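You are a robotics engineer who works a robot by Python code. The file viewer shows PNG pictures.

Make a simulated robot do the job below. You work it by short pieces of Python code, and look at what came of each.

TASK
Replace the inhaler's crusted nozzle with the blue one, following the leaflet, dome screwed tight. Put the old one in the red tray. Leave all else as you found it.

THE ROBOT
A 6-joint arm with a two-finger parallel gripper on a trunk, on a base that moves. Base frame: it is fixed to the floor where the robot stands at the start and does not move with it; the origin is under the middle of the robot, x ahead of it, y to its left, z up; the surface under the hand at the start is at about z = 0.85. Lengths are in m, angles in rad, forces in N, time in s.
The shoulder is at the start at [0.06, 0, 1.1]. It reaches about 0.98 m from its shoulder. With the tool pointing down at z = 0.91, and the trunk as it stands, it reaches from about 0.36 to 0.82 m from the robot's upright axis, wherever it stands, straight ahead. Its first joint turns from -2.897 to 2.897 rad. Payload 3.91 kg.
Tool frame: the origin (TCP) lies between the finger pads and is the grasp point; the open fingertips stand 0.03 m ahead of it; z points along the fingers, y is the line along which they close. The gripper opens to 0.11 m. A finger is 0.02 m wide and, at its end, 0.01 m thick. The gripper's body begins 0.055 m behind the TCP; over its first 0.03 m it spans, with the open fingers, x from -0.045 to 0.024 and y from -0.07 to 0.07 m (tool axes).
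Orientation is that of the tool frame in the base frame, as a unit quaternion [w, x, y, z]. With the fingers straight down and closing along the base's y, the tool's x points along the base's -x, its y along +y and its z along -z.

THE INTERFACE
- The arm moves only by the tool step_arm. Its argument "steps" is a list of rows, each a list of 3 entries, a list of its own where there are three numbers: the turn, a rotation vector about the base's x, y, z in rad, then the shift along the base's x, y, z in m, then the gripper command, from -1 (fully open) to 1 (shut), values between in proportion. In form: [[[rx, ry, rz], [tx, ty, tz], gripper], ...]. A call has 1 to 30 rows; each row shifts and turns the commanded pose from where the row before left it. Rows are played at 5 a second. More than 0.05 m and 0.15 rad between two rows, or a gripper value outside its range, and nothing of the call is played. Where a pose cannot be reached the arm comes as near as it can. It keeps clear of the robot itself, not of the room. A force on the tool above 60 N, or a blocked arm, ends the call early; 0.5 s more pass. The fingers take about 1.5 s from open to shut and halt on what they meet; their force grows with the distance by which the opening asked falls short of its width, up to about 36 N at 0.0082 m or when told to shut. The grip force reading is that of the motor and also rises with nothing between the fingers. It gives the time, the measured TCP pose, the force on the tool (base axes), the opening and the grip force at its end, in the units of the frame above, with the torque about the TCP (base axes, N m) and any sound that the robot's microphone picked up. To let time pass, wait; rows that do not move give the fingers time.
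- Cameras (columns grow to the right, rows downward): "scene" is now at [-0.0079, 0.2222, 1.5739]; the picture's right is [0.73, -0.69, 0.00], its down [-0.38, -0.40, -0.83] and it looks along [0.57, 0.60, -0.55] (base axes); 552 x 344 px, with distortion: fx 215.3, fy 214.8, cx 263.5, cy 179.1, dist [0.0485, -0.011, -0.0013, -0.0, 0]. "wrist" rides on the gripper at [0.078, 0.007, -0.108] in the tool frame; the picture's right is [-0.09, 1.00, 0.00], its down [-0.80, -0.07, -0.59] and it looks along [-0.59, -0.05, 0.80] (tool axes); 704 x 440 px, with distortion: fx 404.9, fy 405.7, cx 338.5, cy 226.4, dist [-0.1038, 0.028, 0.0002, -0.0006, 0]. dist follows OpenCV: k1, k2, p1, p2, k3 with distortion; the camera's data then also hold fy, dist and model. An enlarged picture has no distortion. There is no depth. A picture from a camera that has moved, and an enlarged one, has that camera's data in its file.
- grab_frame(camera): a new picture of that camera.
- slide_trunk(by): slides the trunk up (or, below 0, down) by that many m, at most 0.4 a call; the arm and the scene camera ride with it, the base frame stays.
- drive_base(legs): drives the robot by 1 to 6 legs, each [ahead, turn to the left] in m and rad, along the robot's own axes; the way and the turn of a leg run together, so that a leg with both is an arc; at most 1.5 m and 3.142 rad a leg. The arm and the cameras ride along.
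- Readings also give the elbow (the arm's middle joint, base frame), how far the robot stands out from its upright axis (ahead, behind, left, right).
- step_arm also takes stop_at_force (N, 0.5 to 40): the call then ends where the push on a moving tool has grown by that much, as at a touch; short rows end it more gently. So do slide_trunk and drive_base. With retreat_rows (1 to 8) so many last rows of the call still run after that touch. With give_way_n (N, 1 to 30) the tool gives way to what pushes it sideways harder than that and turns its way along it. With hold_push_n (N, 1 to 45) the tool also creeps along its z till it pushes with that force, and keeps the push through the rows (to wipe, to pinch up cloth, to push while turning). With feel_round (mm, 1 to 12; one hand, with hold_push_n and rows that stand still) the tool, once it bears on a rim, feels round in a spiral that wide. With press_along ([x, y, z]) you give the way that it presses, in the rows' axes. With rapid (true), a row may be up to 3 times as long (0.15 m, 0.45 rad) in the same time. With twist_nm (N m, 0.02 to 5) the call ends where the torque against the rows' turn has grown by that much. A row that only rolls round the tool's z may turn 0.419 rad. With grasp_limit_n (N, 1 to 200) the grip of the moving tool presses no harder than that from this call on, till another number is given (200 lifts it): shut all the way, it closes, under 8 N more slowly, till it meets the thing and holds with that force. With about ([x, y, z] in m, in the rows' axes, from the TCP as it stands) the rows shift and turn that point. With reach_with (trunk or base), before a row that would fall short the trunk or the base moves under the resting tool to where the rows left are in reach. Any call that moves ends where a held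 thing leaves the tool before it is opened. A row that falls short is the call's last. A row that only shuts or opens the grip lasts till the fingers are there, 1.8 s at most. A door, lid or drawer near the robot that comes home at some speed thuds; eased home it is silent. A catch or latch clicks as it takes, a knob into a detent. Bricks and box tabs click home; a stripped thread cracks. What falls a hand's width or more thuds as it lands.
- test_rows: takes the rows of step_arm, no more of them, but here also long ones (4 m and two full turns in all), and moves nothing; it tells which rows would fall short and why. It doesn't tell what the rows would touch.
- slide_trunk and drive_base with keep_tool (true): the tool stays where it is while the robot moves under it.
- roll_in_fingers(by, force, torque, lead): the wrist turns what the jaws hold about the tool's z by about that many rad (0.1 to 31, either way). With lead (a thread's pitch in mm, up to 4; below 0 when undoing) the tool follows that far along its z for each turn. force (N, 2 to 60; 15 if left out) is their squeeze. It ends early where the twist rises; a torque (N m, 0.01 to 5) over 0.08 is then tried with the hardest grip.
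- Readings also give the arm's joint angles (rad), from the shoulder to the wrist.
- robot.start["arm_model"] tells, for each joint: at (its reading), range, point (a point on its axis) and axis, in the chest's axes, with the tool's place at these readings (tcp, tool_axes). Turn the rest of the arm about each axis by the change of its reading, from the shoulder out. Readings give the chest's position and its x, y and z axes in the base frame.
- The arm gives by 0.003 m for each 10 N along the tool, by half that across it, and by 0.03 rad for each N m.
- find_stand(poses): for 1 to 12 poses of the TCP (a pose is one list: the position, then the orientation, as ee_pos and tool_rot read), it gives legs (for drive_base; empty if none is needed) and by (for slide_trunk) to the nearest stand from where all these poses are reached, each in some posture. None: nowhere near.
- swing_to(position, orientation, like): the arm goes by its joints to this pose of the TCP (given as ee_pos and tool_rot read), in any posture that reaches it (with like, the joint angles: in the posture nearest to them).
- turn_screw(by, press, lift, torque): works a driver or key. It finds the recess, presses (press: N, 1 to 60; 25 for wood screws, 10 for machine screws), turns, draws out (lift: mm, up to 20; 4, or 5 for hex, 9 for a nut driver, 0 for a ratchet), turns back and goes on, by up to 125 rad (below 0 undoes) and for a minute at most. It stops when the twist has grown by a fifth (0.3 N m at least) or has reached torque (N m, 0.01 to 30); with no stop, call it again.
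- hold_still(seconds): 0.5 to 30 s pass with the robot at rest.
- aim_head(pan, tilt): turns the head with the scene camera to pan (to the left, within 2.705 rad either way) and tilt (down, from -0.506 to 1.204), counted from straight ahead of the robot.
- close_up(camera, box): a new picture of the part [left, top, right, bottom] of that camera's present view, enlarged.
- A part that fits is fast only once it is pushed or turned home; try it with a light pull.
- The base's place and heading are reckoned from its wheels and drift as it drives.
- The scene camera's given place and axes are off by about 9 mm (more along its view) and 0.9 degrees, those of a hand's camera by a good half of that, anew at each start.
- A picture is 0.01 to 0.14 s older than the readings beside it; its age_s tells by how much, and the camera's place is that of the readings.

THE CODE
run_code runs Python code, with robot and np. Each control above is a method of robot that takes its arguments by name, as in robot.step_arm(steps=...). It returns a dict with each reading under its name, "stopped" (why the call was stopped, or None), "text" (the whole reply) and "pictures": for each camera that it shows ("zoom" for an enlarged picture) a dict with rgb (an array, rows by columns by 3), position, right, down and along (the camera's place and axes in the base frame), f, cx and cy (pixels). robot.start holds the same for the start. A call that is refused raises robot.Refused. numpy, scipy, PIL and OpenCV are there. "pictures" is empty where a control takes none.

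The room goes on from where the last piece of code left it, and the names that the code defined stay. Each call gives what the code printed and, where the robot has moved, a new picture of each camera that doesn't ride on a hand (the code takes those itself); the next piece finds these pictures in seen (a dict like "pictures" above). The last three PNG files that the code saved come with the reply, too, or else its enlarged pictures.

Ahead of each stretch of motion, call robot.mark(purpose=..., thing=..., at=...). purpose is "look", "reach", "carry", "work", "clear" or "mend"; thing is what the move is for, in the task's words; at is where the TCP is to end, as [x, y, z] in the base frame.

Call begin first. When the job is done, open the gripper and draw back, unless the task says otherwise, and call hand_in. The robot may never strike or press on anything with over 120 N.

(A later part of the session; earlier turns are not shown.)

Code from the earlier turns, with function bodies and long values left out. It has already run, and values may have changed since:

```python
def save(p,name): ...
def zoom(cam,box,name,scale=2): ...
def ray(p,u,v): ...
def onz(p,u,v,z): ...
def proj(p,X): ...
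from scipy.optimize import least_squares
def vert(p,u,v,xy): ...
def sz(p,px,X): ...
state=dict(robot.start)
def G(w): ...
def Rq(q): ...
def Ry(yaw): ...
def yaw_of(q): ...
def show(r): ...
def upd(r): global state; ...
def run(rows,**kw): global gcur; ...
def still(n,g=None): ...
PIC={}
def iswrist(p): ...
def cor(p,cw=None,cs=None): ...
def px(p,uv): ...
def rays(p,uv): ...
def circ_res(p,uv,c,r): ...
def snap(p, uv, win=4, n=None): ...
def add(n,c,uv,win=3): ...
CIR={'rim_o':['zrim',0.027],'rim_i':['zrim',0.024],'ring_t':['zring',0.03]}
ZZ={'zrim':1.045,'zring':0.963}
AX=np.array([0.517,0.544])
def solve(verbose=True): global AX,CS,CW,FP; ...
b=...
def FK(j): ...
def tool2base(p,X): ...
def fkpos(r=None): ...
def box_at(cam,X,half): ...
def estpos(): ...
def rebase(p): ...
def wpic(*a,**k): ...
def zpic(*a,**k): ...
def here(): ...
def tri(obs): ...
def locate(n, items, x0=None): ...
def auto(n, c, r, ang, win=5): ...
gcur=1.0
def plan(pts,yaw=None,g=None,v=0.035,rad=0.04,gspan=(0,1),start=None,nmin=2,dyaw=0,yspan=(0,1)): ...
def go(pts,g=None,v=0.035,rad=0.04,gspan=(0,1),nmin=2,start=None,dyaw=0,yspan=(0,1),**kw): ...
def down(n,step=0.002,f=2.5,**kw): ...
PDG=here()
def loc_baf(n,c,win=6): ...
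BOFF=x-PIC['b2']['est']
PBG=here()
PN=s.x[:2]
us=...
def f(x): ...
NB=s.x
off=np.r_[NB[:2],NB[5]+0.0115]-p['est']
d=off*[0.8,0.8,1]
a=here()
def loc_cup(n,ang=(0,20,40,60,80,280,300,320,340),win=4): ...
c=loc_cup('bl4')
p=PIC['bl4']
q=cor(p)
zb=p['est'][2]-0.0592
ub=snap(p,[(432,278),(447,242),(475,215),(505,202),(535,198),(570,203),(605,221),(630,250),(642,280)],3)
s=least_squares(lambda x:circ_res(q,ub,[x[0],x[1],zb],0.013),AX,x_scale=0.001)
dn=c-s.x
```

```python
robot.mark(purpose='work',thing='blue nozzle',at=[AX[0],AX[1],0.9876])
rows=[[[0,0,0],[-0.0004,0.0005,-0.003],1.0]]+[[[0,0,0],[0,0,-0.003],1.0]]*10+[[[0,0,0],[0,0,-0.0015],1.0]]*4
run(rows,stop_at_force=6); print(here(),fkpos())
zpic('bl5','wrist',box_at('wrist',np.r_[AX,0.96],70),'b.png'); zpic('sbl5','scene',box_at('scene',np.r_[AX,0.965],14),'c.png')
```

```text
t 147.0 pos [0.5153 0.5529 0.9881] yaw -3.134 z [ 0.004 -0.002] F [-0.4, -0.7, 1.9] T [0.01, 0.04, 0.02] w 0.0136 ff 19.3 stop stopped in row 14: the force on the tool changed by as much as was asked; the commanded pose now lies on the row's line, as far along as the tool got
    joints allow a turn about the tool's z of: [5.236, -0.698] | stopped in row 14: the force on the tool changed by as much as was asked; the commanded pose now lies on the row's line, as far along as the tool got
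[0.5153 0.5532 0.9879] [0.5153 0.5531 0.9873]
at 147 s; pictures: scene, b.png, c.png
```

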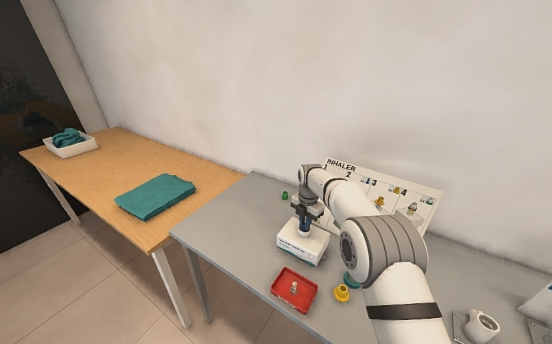

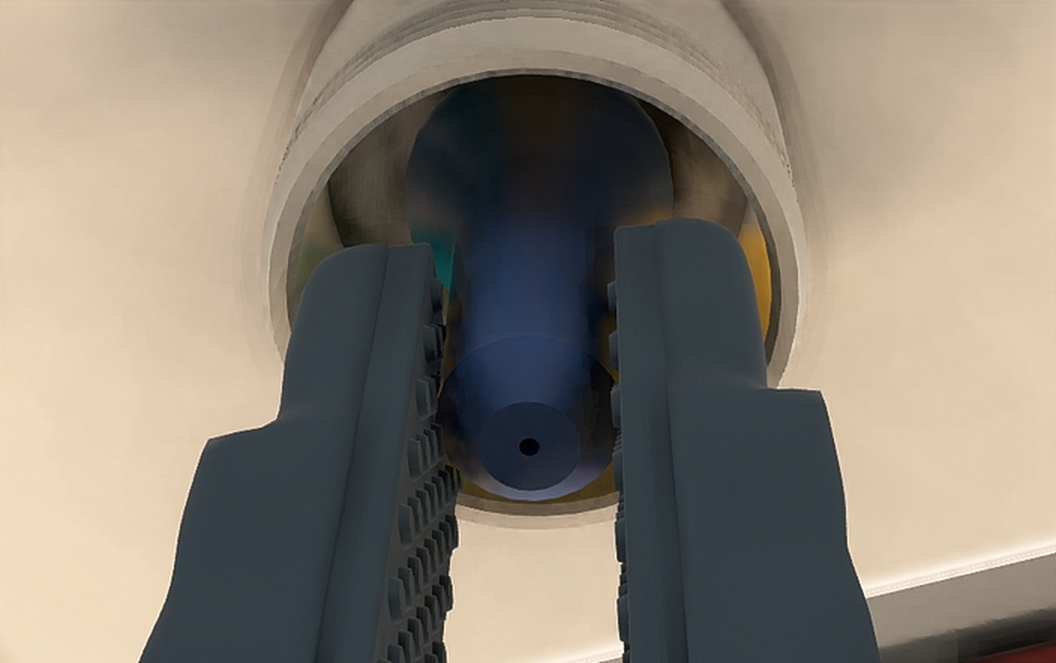

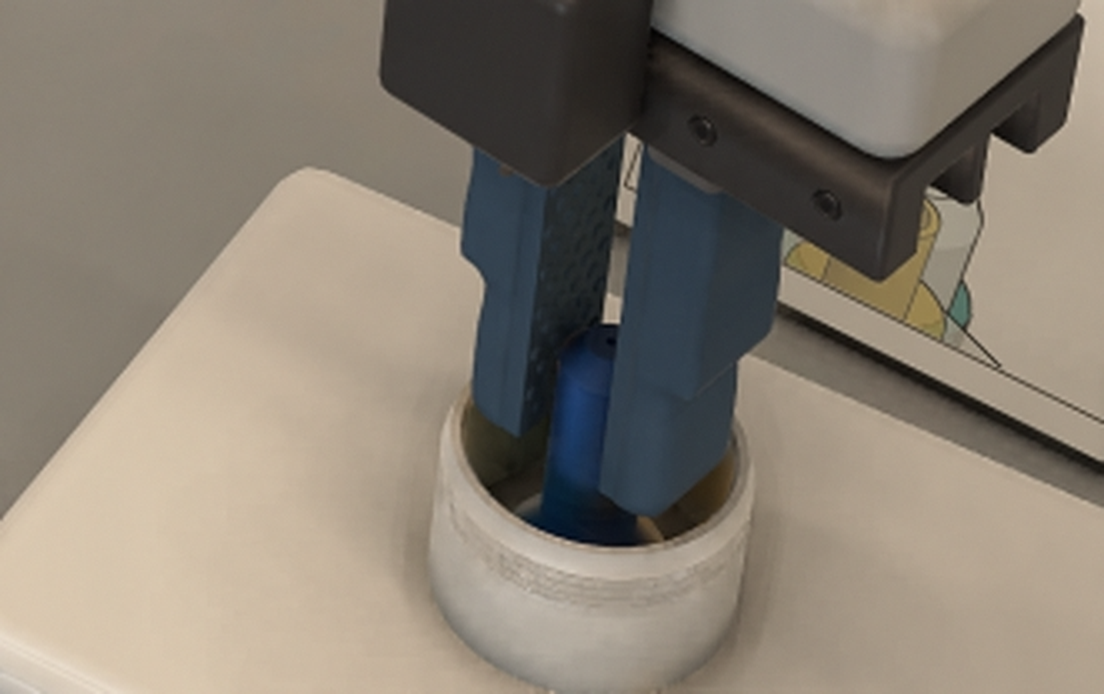

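```python
run([[[0,0,0],[0,0,-0.001],1.0]]*5,stop_at_force=9); print(here(),fkpos())
a=here()
robot.mark(purpose='clear',thing='blue nozzle',at=[a[0],a[1],1.03])
run(still(1,G(0.028)))
robot.mark(purpose='reach',thing='baffle',at=PBG.tolist())
go([[a[0],a[1],1.04],[PBG[0]+0.005,PBG[1]+0.02,1.02],[PBG[0],PBG[1],0.96],[PBG[0],PBG[1],0.905]],g=G(0.042),gspan=(0.15,0.6),rad=0.04)
zpic('b5','wrist',box_at('wrist',np.r_[PBG[:2],0.875],90),'b.png'); zpic('sn4','scene',box_at('scene',np.r_[AX,0.955],13),'c.png')
x=loc_baf('b5',np.r_[PBG[:2]+BOFF[:2],PBG[2]+BOFF[2]])
```

```text
t 148.2 pos [0.5152 0.5527 0.9881] yaw -3.134 z [0.004 0.   ] F [0.7, 0.4, 8.0] T [0.04, 0.02, -0.02] w 0.0136 ff 19.0 stop None
    joints allow a turn about the tool's z of: [5.236, -0.698]
[0.5153 0.5532 0.9879] [0.5154 0.5533 0.9873]
t 149.4 pos [0.5154 0.5528 0.9877] yaw -3.134 z [ 0.004 -0.002] F [-0.3, -0.1, -0.1] T [-0.01, -0.01, 0.03] w 0.0288 ff 0.0 stop None
    mean force: [0.16, -0.14, 0.44] | joints allow a turn about the tool's z of: [5.236, -0.698]
t 152.4 pos [0.4531 0.3444 0.9015] yaw -3.134 z [-0.002 -0.002] F [-0.2, 0.4, -0.4] T [-0.01, 0.0, 0.01] w 0.0418 ff 0.0 stop None
    joints allow a turn about the tool's z of: [5.411, -0.524]
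   est [0.4529 0.3453 0.9027] fk [0.4524 0.3457 0.9026]
b5 at [0.4525 0.3459 0.8897] from TCP [-0.0004  0.0006 -0.013 ] tool [-0.0004 -0.0006  0.013 ] rms 0.12
b5 at [0.4526 0.3459 0.8899] from TCP [-0.0003  0.0005 -0.0128] tool [-0.0003 -0.0006  0.0128] rms 0.47
at 152 s; pictures: scene, b.png, c.png
```

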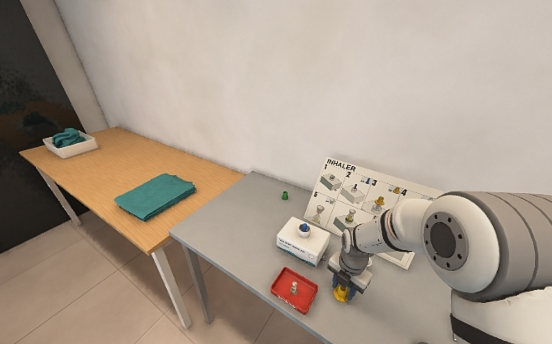

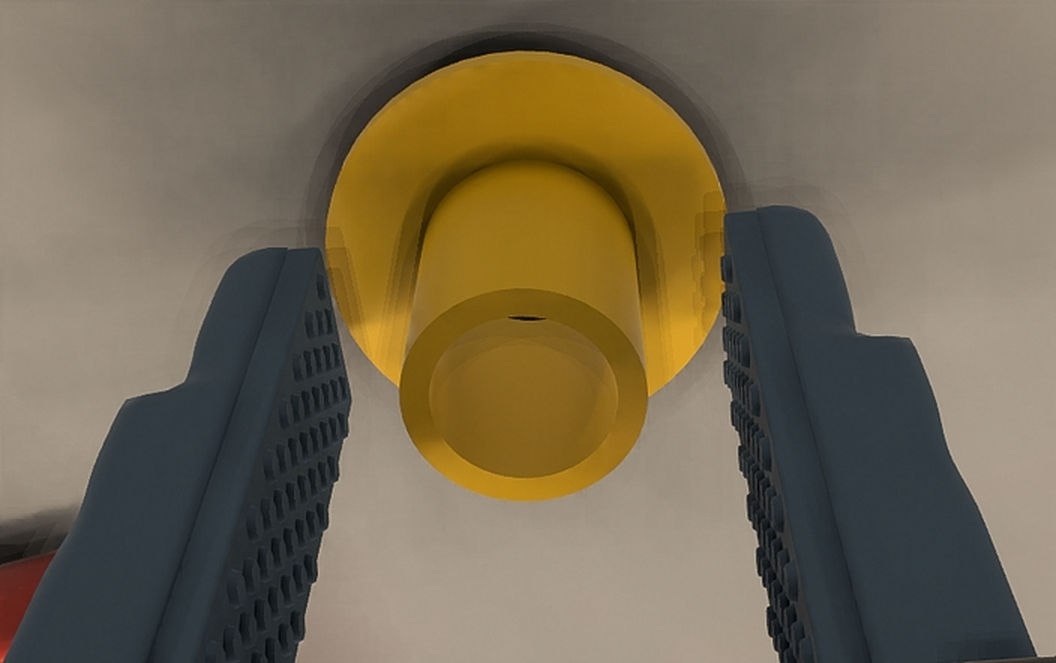

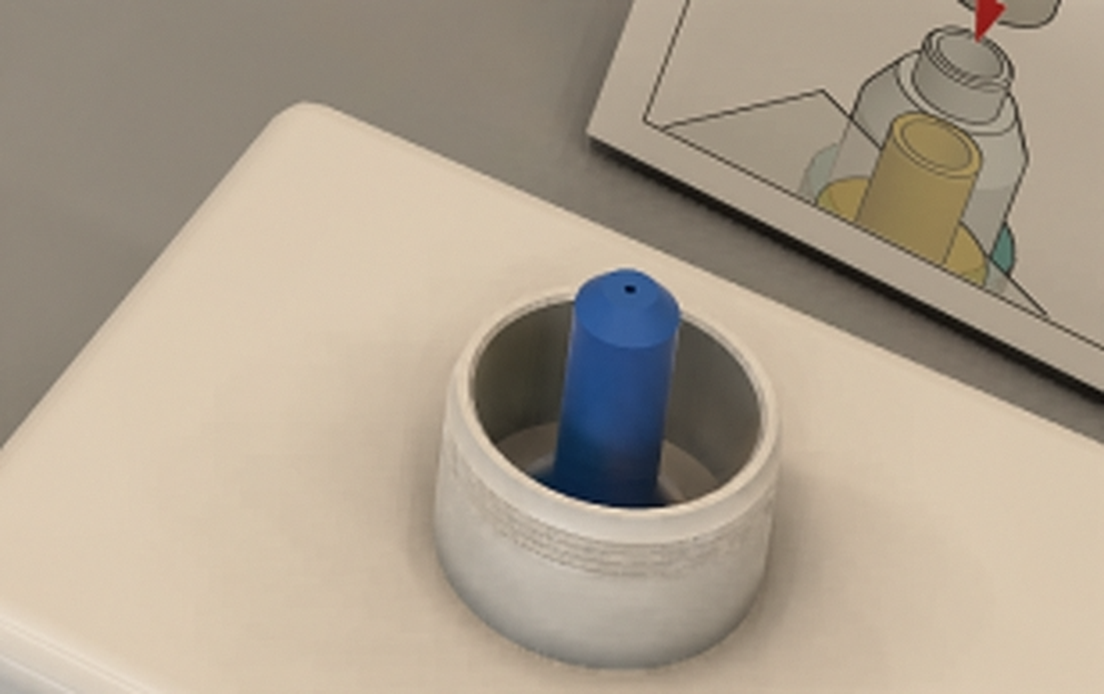

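```python
run([[[0,0,0],[-0.0002,0.0004,-0.005],G(0.034)],[[0,0,0],[0,0,0],1.0]]+still(2,1.0),grasp_limit_n=18)
a=here(); zpic('b6','wrist',box_at('wrist',np.r_[PBG[:2],0.875],90)); x=loc_baf('b6',x); BOFF=x-PIC['b6']['est']
robot.mark(purpose='carry',thing='baffle',at=[AX[0],AX[1],0.996])
t=AX-BOFF[:2]
go([[a[0],a[1],1.0],[0.485,0.45,1.055],[t[0],t[1],1.055],[t[0],t[1],1.031]],v=0.035,rad=0.035)
zpic('b7','wrist',box_at('wrist',np.r_[AX,0.985],100),'b.png'); zpic('sb7','scene',box_at('scene',np.r_[AX,0.975],16),'c.png')
x=loc_baf('b7',PIC['b7']['est']+BOFF); c=loc_cup('b7',(0,15,30,45,60,300,315,330,345)); print(c-x[:2],AX-x[:2])
```

```text
t 154.1 pos [0.4516 0.3463 0.8974] yaw -3.134 z [-0.002 -0.004] F [0.4, 0.3, 0.2] T [0.03, 0.01, -0.07] w 0.0237 ff 15.0 stop None
    mean force: [0.14, 0.15, 0.73] | joints allow a turn about the tool's z of: [5.411, -0.524]
b6 at [0.4521 0.3462 0.8898] from TCP [ 0.0006  0.0002 -0.0081] tool [ 0.0006 -0.0002  0.0081] rms 2.85
b6 at [0.4522 0.3461 0.8901] from TCP [ 0.0008  0.0001 -0.0078] tool [ 0.0008 -0.0001  0.0078] rms 0.67
t 157.0 pos [0.5173 0.5537 1.0273] yaw -3.134 z [-0.002 -0.004] F [0.3, 0.3, -0.1] T [0.03, 0.01, 0.04] w 0.0237 ff 16.1 stop None
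    joints allow a turn about the tool's z of: [5.236, -0.698]
   est [0.5174 0.5536 1.0282] fk [0.5171 0.5534 1.0285]
b7 at [0.518  0.5536 1.0197] from TCP [ 0.0005 -0.     -0.0085] tool [ 0.0005 -0.      0.0085] rms 1.10
b7 at [0.5182 0.5535 1.0201] from TCP [ 0.0008 -0.0001 -0.0081] tool [0.0008 0.0001 0.0081] rms 0.97
cup [0.5174 0.5533] 0.05720533261903007
[-0.0008 -0.0002] [-0.0014 -0.0004]
at 157 s; pictures: scene, b.png, c.png
```

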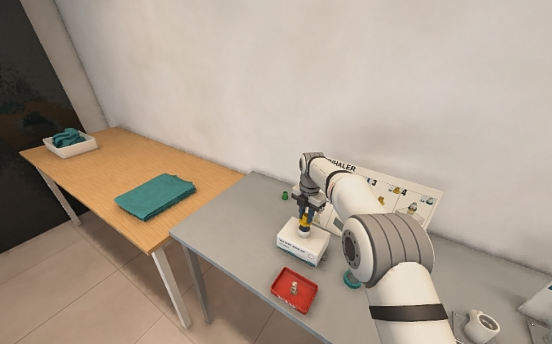

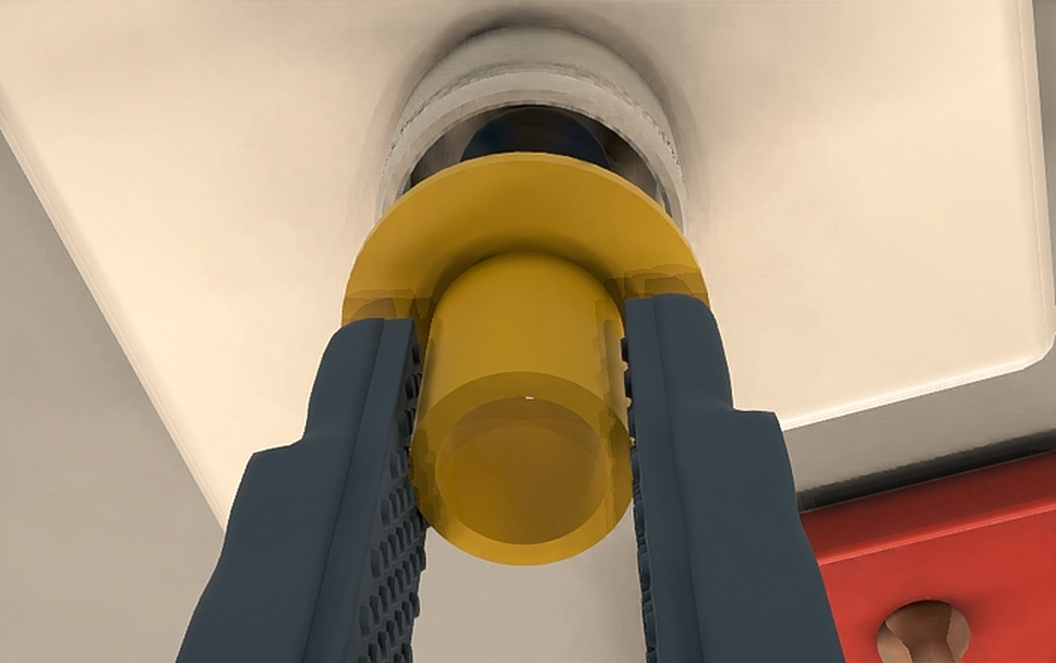

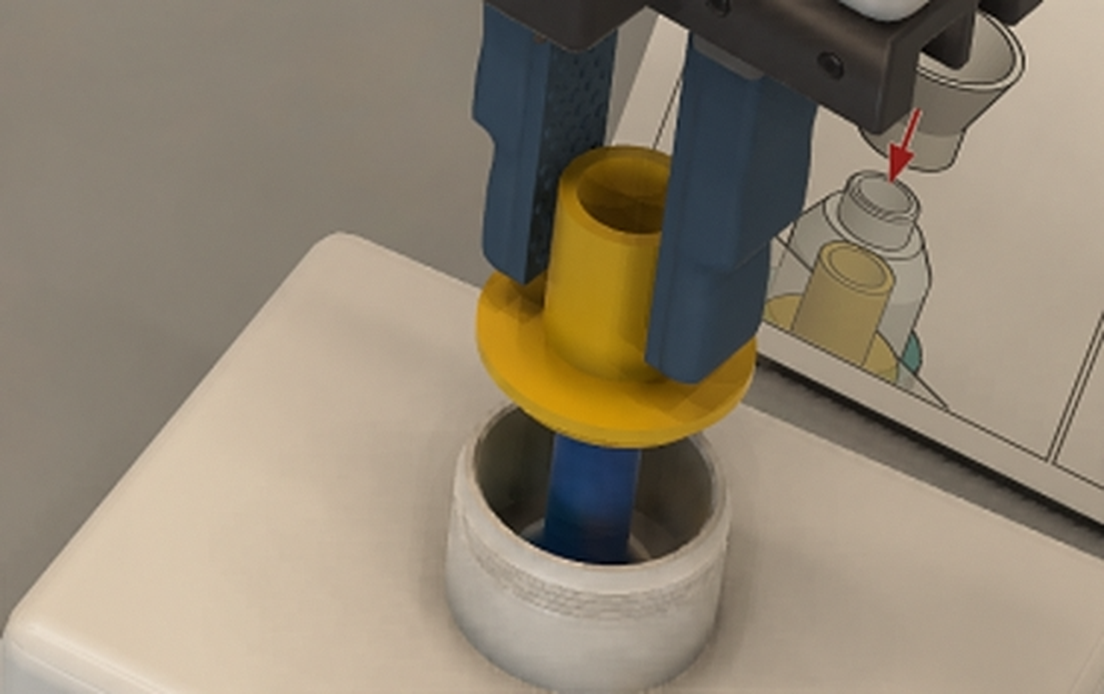

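```python
robot.mark(purpose='work',thing='baffle',at=[AX[0],AX[1],0.9963])
rows=[[[0,0,0],[-0.0006,-0.0002,-0.003],1.0]]+[[[0,0,0],[0,0,-0.003],1.0]]*9+[[[0,0,0],[0,0,-0.0015],1.0]]*6
run(rows,stop_at_force=7); print(here(),fkpos())
zpic('b8','wrist',box_at('wrist',np.r_[AX,0.975],90),'b.png'); zpic('sb8','scene',box_at('scene',np.r_[AX,0.96],15),'c.png')
x=loc_baf('b8',PIC['b8']['est']+BOFF)
```

```text
t 160.8 pos [0.5157 0.5527 0.9955] yaw -3.134 z [-0.002 -0.002] F [0.1, 0.3, 0.6] T [0.04, 0.03, -0.04] w 0.0237 ff 15.7 stop stopped in row 16: the force on the tool changed by as much as was asked; the commanded pose now lies on the row's line, as far along as the tool got
    joints allow a turn about the tool's z of: [5.236, -0.698] | stopped in row 16: the force on the tool changed by as much as was asked; the commanded pose now lies on the row's line, as far along as the tool got
[0.5157 0.5525 0.9966] [0.5162 0.5523 0.997 ]
b8 at [0.5161 0.5528 0.9877] from TCP [ 0.0004  0.0003 -0.009 ] tool [ 0.0004 -0.0003  0.009 ] rms 1.36
b8 at [0.5165 0.5527 0.9883] from TCP [ 0.0008  0.0002 -0.0084] tool [ 0.0008 -0.0002  0.0084] rms 1.34
at 161 s; pictures: scene, b.png, c.png
```

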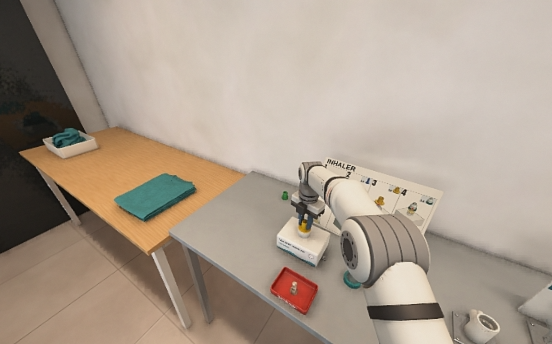

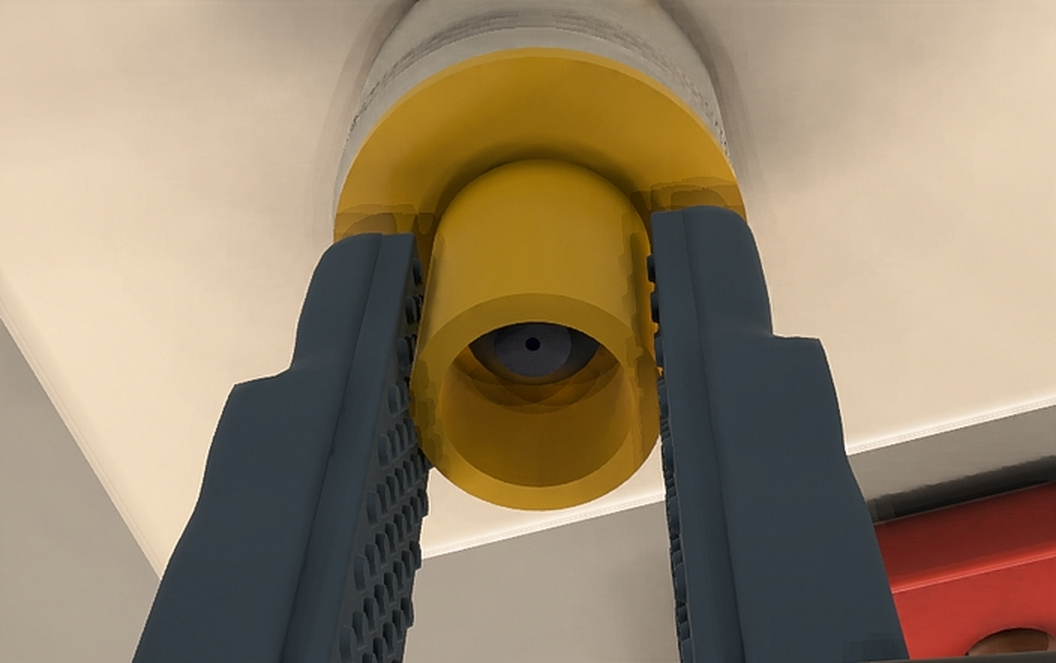

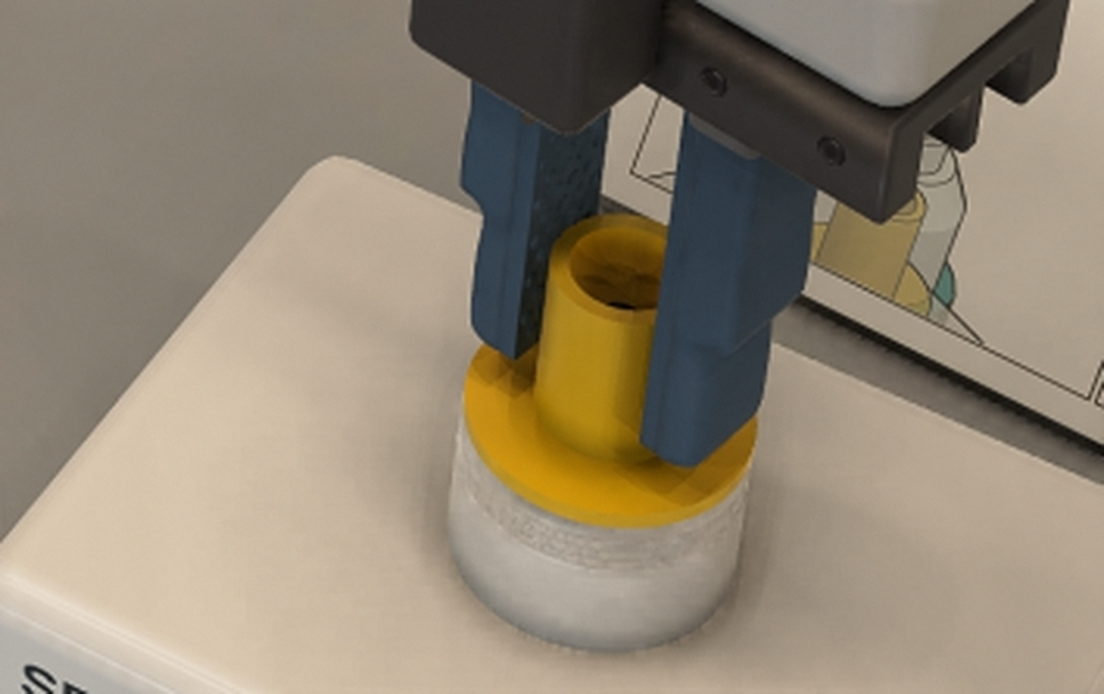

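```python
a=here()
robot.mark(purpose='clear',thing='baffle',at=[a[0],a[1],1.04])
run(still(1,G(0.038)))
robot.mark(purpose='reach',thing='dome',at=PDG.tolist())
go([[a[0],a[1],1.05],[PDG[0],PDG[1]+0.02,1.03],[PDG[0],PDG[1],0.97],[PDG[0],PDG[1],0.894]],g=G(0.076),gspan=(0.12,0.6),rad=0.04)
zpic('d9','wrist',box_at('wrist',np.r_[PDG[:2],0.877],110),'b.png'); zpic('sb9','scene',box_at('scene',np.r_[AX,0.96],15),'c.png')
def loc_ring(n,c,ang=(0,15,30,45,60,75,90,270,285,300,315,330,345),win=6):
    u=auto(n,c,CIR['ring_t'][1],list(ang),win); x=locate(n,[(u,0,CIR['ring_t'][1])],np.array(c))
    u=auto(n,x,CIR['ring_t'][1],list(ang)+[130,230,150,210],2.5); return locate(n,[(u,0,CIR['ring_t'][1])],x)
x=loc_ring('d9',np.r_[PDG[:2]+[0.0005,0],0.8677])
```

```text
t 161.3 pos [0.5158 0.5527 0.9951] yaw -3.134 z [-0.002 -0.004] F [0.2, 0.0, 0.6] T [0.02, 0.03, 0.02] w 0.0378 ff 0.1 stop None
    mean force: [-0.03, -0.31, 0.05] | joints allow a turn about the tool's z of: [5.236, -0.698]
t 164.5 pos [0.5237 0.345  0.8943] yaw -3.134 z [0.002 0.006] F [0.2, 0.1, 0.6] T [0.01, 0.0, 0.0] w 0.0755 ff 0.2 stop None
    joints allow a turn about the tool's z of: [5.411, -0.524]
   est [0.5241 0.3454 0.8953] fk [0.5242 0.3453 0.8954]
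d9 at [0.5251 0.3445 0.8681] from TCP [ 0.001  -0.0009 -0.0272] tool [0.0009 0.001  0.0272] rms 1.63
d9 at [0.525  0.3445 0.8679] from TCP [ 0.0009 -0.0008 -0.0274] tool [0.0009 0.001  0.0274] rms 0.97
at 164 s; pictures: scene, b.png, c.png
```

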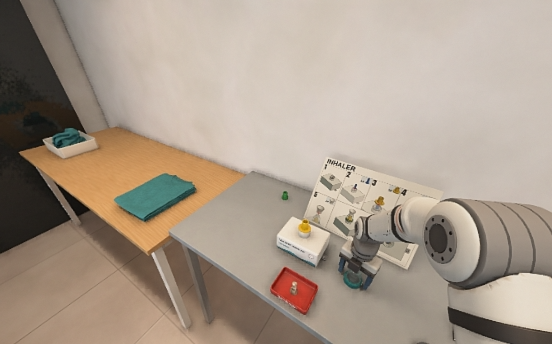

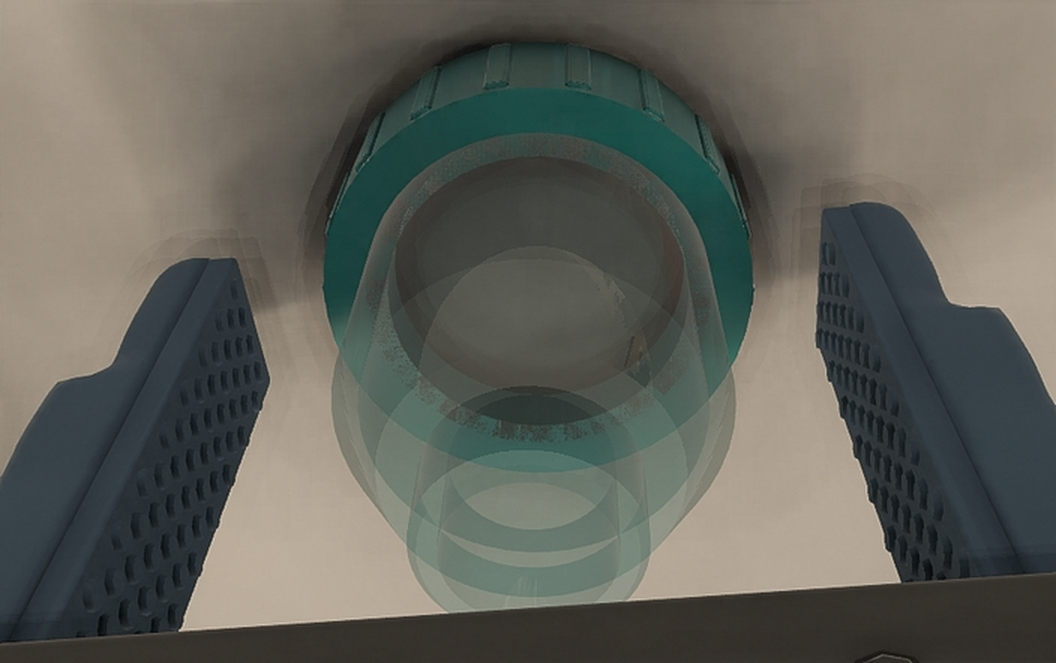

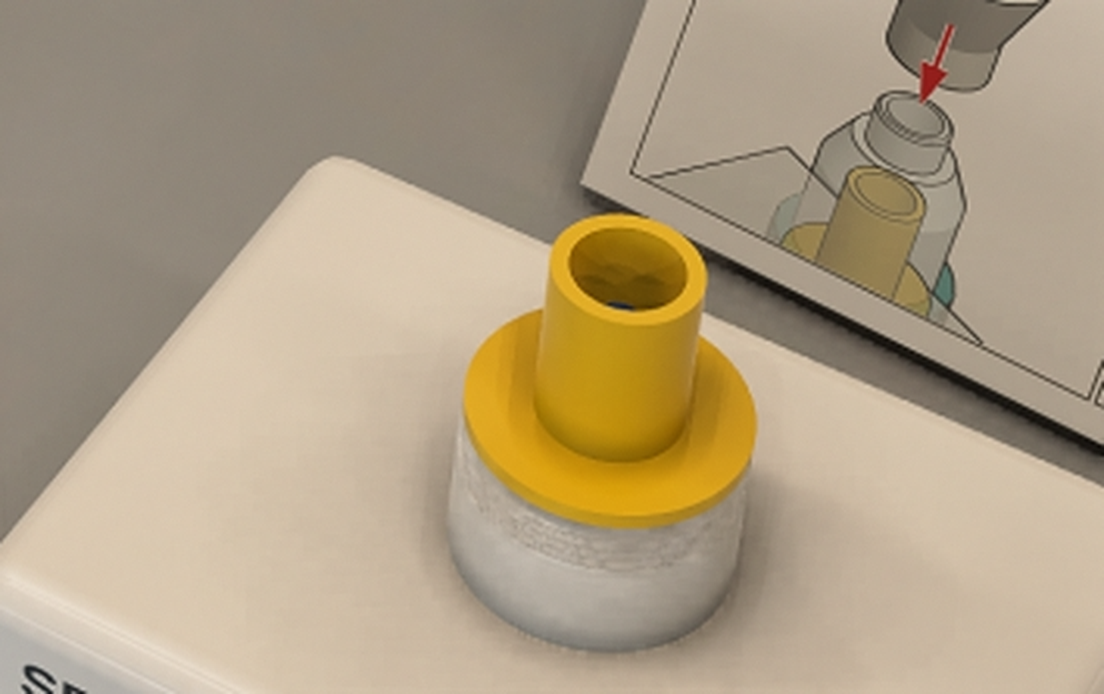

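```python
run([[[-0.002,0,0],[0.0004,-0.0003,-0.006],G(0.07)],[[-0.001,0,0],[0.0003,-0.0002,-0.0052],G(0.064)],[[0,0,0],[0,0,0],1.0]]+still(2,1.0),grasp_limit_n=25)
a=here(); zpic('d10','wrist',box_at('wrist',np.r_[PDG[:2],0.877],110),'a.png'); x=loc_ring('d10',x,ang=(0,15,30,45,60,300,315,330,345)); DO=x-PIC['d10']['est']
assert abs(state['gripper_width']-0.0548)<0.002 and np.linalg.norm(DO[:2])<0.002
robot.mark(purpose='carry',thing='dome',at=[AX[0],AX[1],0.988])
t=AX-DO[:2]
go([[a[0],a[1],1.0],[0.52,0.45,1.055],[t[0],t[1],1.055],[t[0],t[1],0.999]],v=0.032,rad=0.028,dyaw=0.348,yspan=(0.3,0.8))
zpic('d11','wrist',box_at('wrist',np.r_[AX,0.985],110),'b.png'); zpic('sd11','scene',box_at('scene',np.r_[AX,0.975],16),'c.png')
x=loc_ring('d11',PIC['d11']['est']+DO,ang=np.array((0,15,30,45,60,300,315,330,345))+20); b=loc_baf('d11',np.r_[AX,ZZ['zbaf']]); print(AX-x[:2],b[:2]-x[:2])
```

```text
t 166.3 pos [0.5251 0.3451 0.8821] yaw -3.136 z [ 0.    -0.006] F [-1.0, -0.5, -0.7] T [0.0, -0.03, 0.01] w 0.0545 ff 21.1 stop None
    mean force: [0.02, 0.33, -0.08] | joints allow a turn about the tool's z of: [5.411, -0.524]
d10 at [0.5271 0.3444 0.8746] from TCP [ 0.0025 -0.0009 -0.009 ] tool [0.0025 0.0009 0.009 ] rms 1.08
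d10 at [0.5272 0.3443 0.8747] from TCP [ 0.0026 -0.0011 -0.0089] tool [0.0026 0.0011 0.0089] rms 1.51
Traceback (most recent call last):
  File "code43", line 4, in <module>
    assert abs(state['gripper_width']-0.0548)<0.002 and np.linalg.norm(DO[:2])<0.002
           ^^^^^^^^^^^^^^^^^^^^^^^^^^^^^^^^^^^^^^^^^^^^^^^^^^^^^^^^^^^^^^^^^^^^^^^^^
AssertionError
at 166 s; pictures: scene, a.png
```

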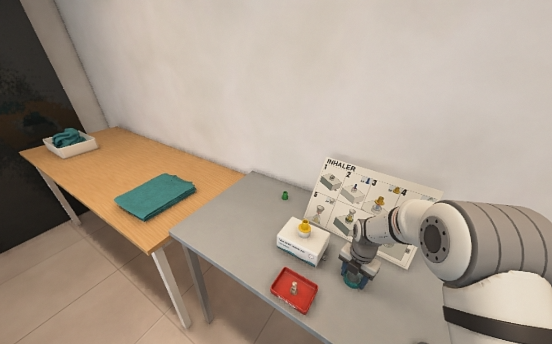

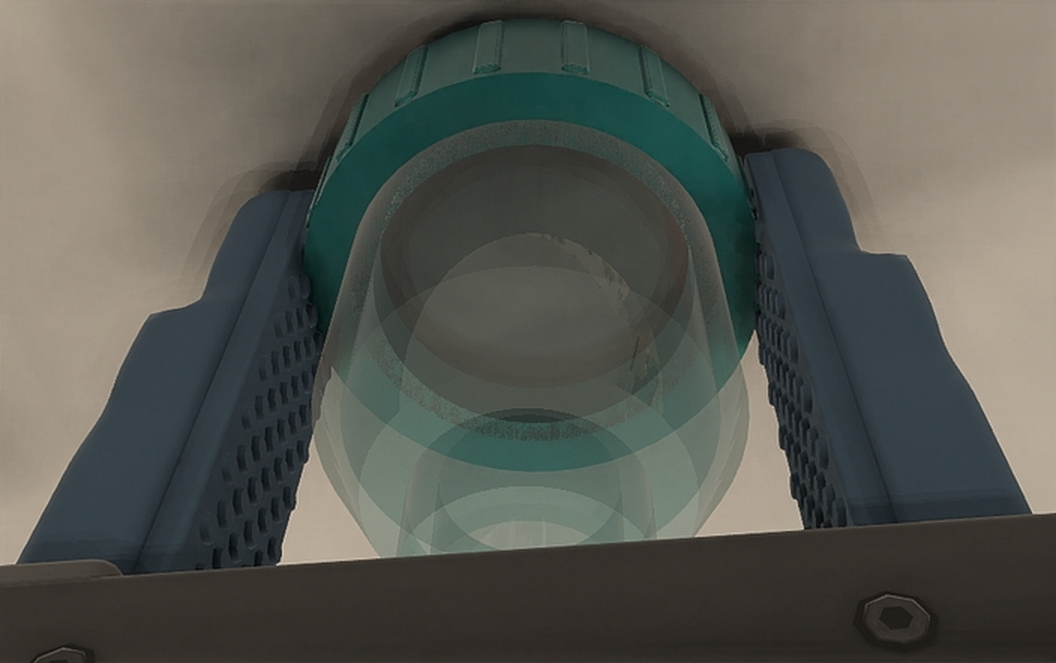

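```python
def loc_ring(n,c,yaw=None,win=5):
    yaw=np.degrees(yaw_of(PIC[n]['q']))+180 if yaw is None else yaw
    ang=np.array([0,15,30,45,60,300,315,330,345,130,145,160,180,200,215,230])+yaw
    u=auto(n,c,CIR['ring_t'][1],ang,win); x=locate(n,[(u,0,CIR['ring_t'][1])],np.array(c))
    u=auto(n,x,CIR['ring_t'][1],ang,2.5); return locate(n,[(u,0,CIR['ring_t'][1])],x)
x=loc_ring('d10',np.array([0.525,0.345,0.8679])); DO=x-PIC['d10']['est']
```

```text
d10 at [0.5251 0.345  0.8686] from TCP [ 0.0005 -0.0003 -0.0151] tool [0.0005 0.0002 0.0151] rms 1.70
d10 at [0.5249 0.345  0.8684] from TCP [ 0.0003 -0.0004 -0.0153] tool [0.0003 0.0003 0.0153] rms 0.78
at 166 s; pictures: none, as the robot has not moved
```

```python
a=here()
robot.mark(purpose='carry',thing='dome',at=[AX[0],AX[1],0.988])
t=AX-DO[:2]
go([[a[0],a[1],1.0],[0.52,0.45,1.055],[t[0],t[1],1.055],[t[0],t[1],0.999]],v=0.032,rad=0.028,dyaw=0.348,yspan=(0.3,0.8))
zpic('d11','wrist',box_at('wrist',np.r_[AX,0.985],110),'b.png'); zpic('sd11','scene',box_at('scene',np.r_[AX,0.975],16),'c.png')
x=loc_ring('d11',PIC['d11']['est']+DO); b=loc_baf('d11',np.r_[AX,ZZ['zbaf']]); print(AX-x[:2],b[:2]-x[:2])
```

```text
t 169.5 pos [0.5178 0.5535 0.9968] yaw -2.788 z [ 0.0053 -0.0072] F [0.4, -0.1, 0.2] T [0.0, -0.02, 0.02] w 0.0545 ff 20.9 stop None
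    joints allow a turn about the tool's z of: [5.585, -0.349]
   est [0.5164 0.5544 0.9982] fk [0.5162 0.5547 0.9988]
d11 at [0.5167 0.5545 0.9829] from TCP [ 0.0003  0.0001 -0.0153] tool [ 0.0003 -0.0001  0.0153] rms 0.39
d11 at [0.5167 0.5545 0.9828] from TCP [ 0.0003  0.0001 -0.0154] tool [ 0.0003 -0.0001  0.0154] rms 0.40
d11 at [0.5173 0.5522 0.9895] from TCP [ 0.0008 -0.0022 -0.0087] tool [0.     0.0022 0.0087] rms 2.46
d11 at [0.5171 0.5521 0.9894] from TCP [ 0.0007 -0.0023 -0.0088] tool [-0.0002  0.0023  0.0088] rms 0.95
[ 0.0001 -0.0013] [ 0.0004 -0.0024]
at 170 s; pictures: scene, b.png, c.png
```

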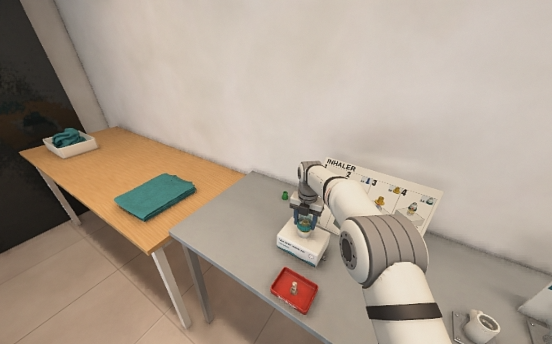

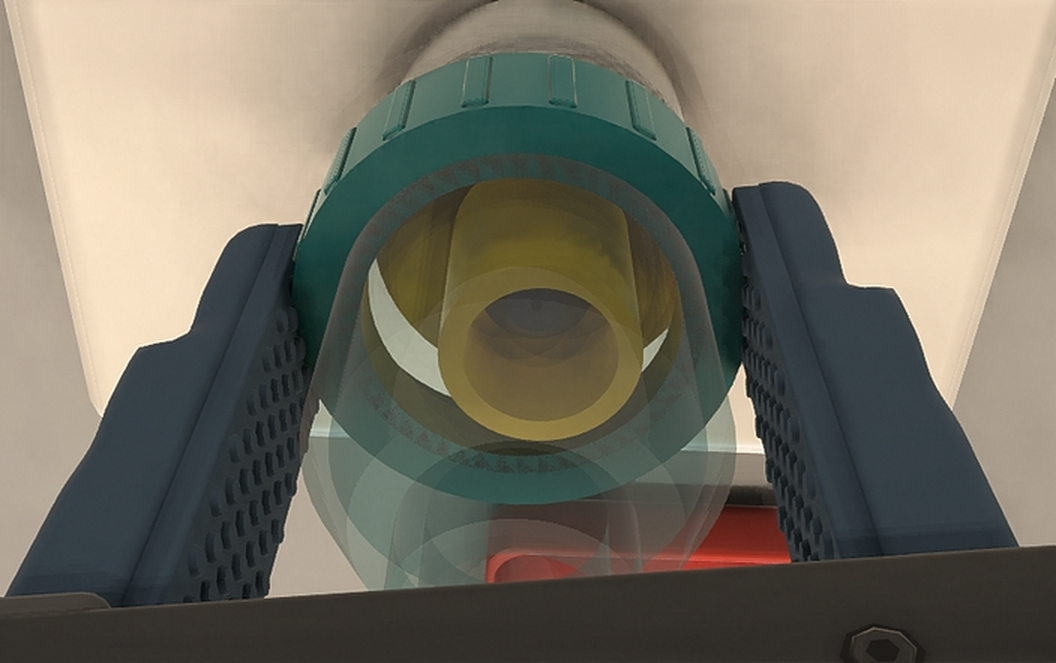

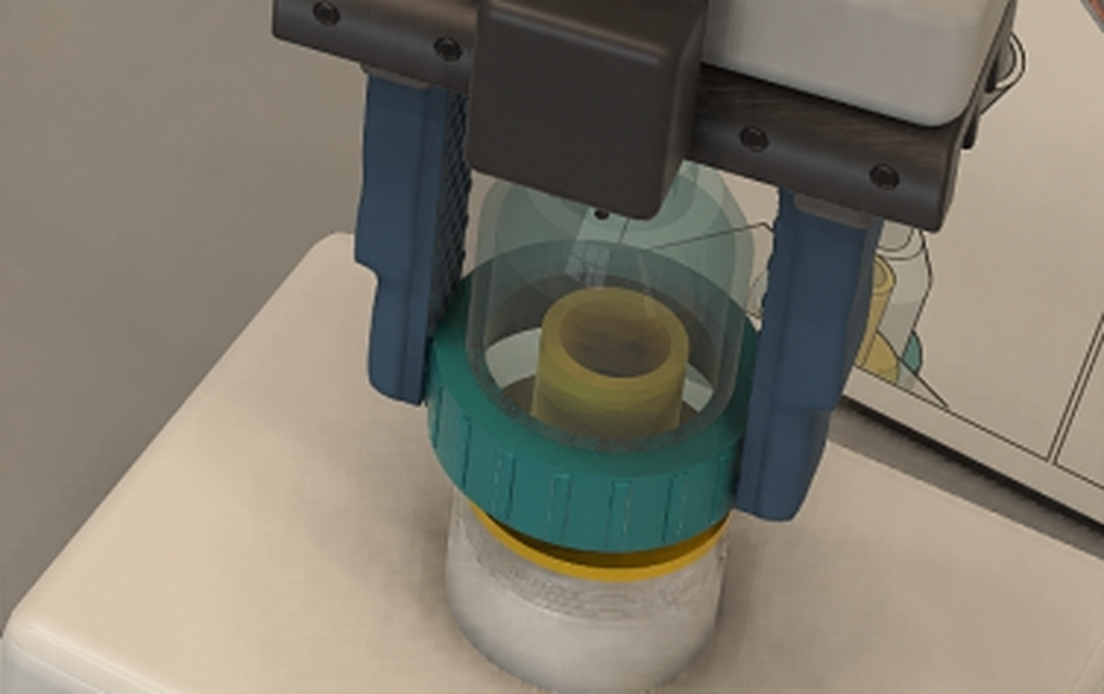

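```python
p=PIC['d11']; tip=onz(cor(p),*px(p,(537,305)),0.9764); print(tip,tip[:2]-x[:2])
robot.mark(purpose='work',thing='dome',at=[AX[0],AX[1],0.987])
rows=[[[0.003,0.003,0],[0.0,-0.0015,-0.002],1.0]]+[[[0,0,0],[0,0,-0.002],1.0]]*3+[[[0,0,0],[0,0,-0.0012],1.0]]*9
run(rows,stop_at_force=5); print(here(),fkpos())
zpic('d12','wrist',box_at('wrist',np.r_[AX,0.98],110),'b.png'); zpic('sd12','scene',box_at('scene',np.r_[AX,0.975],16),'c.png')
x=loc_ring('d12',PIC['d12']['est']+DO); b=loc_baf('d12',np.r_[AX,ZZ['zbaf']]); print(AX-x[:2],b[:2]-x[:2])
```

```text
[0.5168 0.5525 0.9764] [ 0.0001 -0.002 ]
t 171.8 pos [0.5167 0.5518 0.9857] yaw -2.788 z [0. 0.] F [1.8, 3.2, -0.8] T [-0.02, -0.04, 0.01] w 0.0545 ff 21.6 stop stopped in row 9: the force on the tool changed by as much as was asked; the commanded pose now lies on the row's line, as far along as the tool got
    joints allow a turn about the tool's z of: [5.585, -0.349] | stopped in row 9: the force on the tool changed by as much as was asked; the commanded pose now lies on the row's line, as far along as the tool got
[0.5163 0.5525 0.9873] [0.5162 0.5528 0.9876]
d12 at [0.5168 0.5529 0.9717] from TCP [ 0.0005  0.0004 -0.0156] tool [ 0.0006 -0.0002  0.0156] rms 0.23
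d12 at [0.5168 0.5529 0.9718] from TCP [ 0.0006  0.0004 -0.0155] tool [ 0.0007 -0.0002  0.0155] rms 0.35
d12 at [0.5171 0.5525 0.9901] from TCP [ 0.0008 -0.0001  0.0027] tool [ 0.0008  0.0003 -0.0027] rms 5.00
d12 at [0.5163 0.5522 0.9891] from TCP [-0.     -0.0003  0.0017] tool [-0.0001  0.0003 -0.0017] rms 0.43
[-0.      0.0002] [-0.0006 -0.0007]
at 172 s; pictures: scene, b.png, c.png
```

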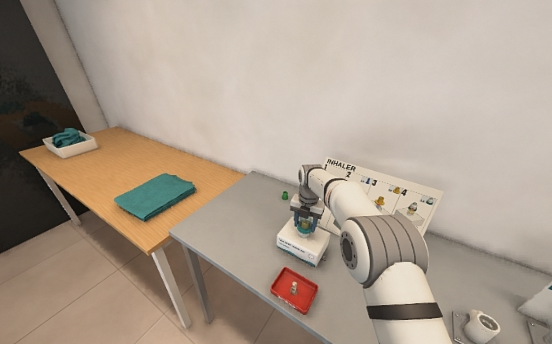

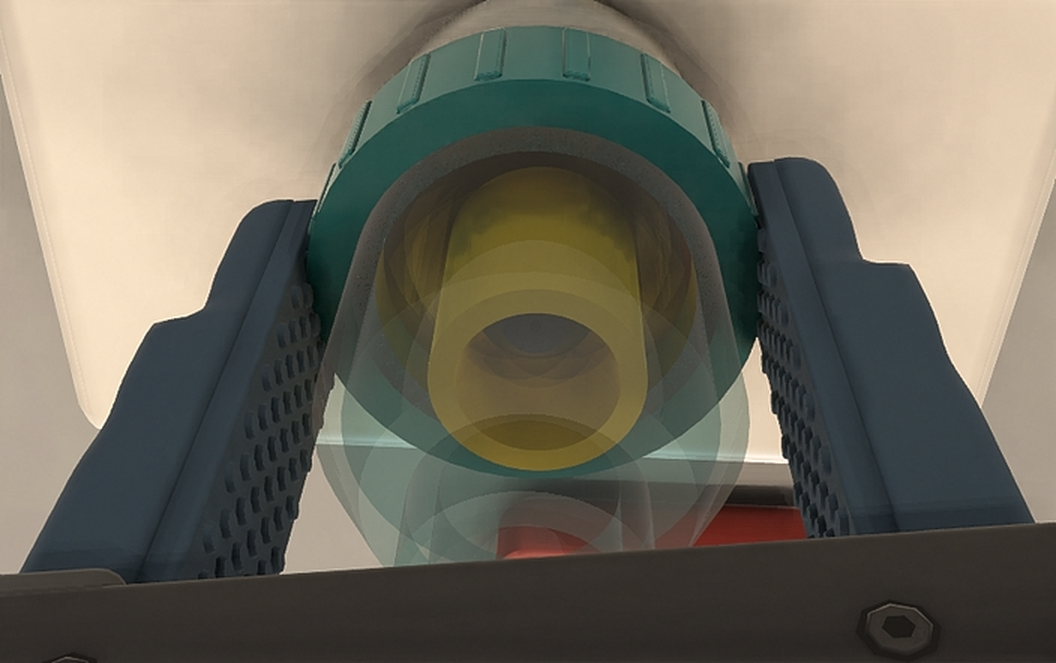

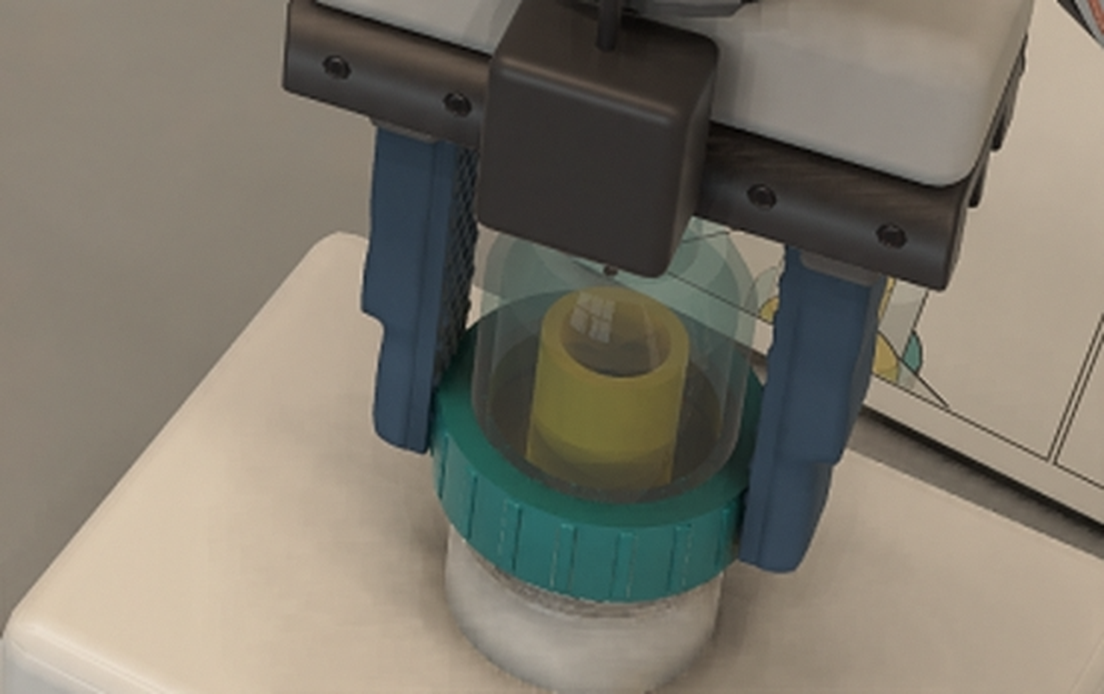

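```python
robot.mark(purpose='work',thing='dome',at=[AX[0],AX[1],0.981])
def rolls(total,g,mx=0.38,lead=0.0):
    n=int(np.ceil(abs(total)/mx))+1; w=np.minimum(1,np.minimum(np.arange(n)+1,n-np.arange(n))/2.0); d=total*w/w.sum()
    return [[[0,0,float(-x)],[0,0,float(-x/(2*np.pi)*lead)],g] for x in d]   # total>0: clockwise from above
rows=[[[0,0,0],[0.0006,0.0006,-0.0005],1.0]]+rolls(5.3,1.0,mx=0.3)
print(len(rows),robot.test_rows(steps=rows)['text'])
run(rows,hold_push_n=4,twist_nm=0.4); print(here(),fkpos(),state['joint angles'])
zpic('d13','wrist',box_at('wrist',np.r_[AX,0.98],110),'b.png'); zpic('sd13','scene',box_at('scene',np.r_[AX,0.975],16),'c.png')
x=loc_ring('d13',np.r_[AX,PIC['d13']['est'][2]+DO[2]])
```

```text
20 every row is in reach
t 176.2 pos [0.5158 0.5517 0.9849] yaw -1.806 z [0. 0.] F [-0.3, 0.3, 4.5] T [-0.04, 0.05, 0.05] w 0.0545 ff 21.2 stop None
    joints allow a turn about the tool's z of: [0.175, -5.585]
[0.5169 0.5524 0.9848] [0.5169 0.5526 0.9844] [-0.88, 1.002, 0.0, 0.927, 0.0, 1.213, 2.686]
d13 at [0.5169 0.5532 0.9693] from TCP [ 0.      0.0008 -0.0155] tool [ 0.0008 -0.0002  0.0155] rms 0.98
d13 at [0.5169 0.5532 0.9693] from TCP [ 0.      0.0008 -0.0155] tool [ 0.0008 -0.0002  0.0155] rms 0.93
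at 176 s; pictures: scene, b.png, c.png
```

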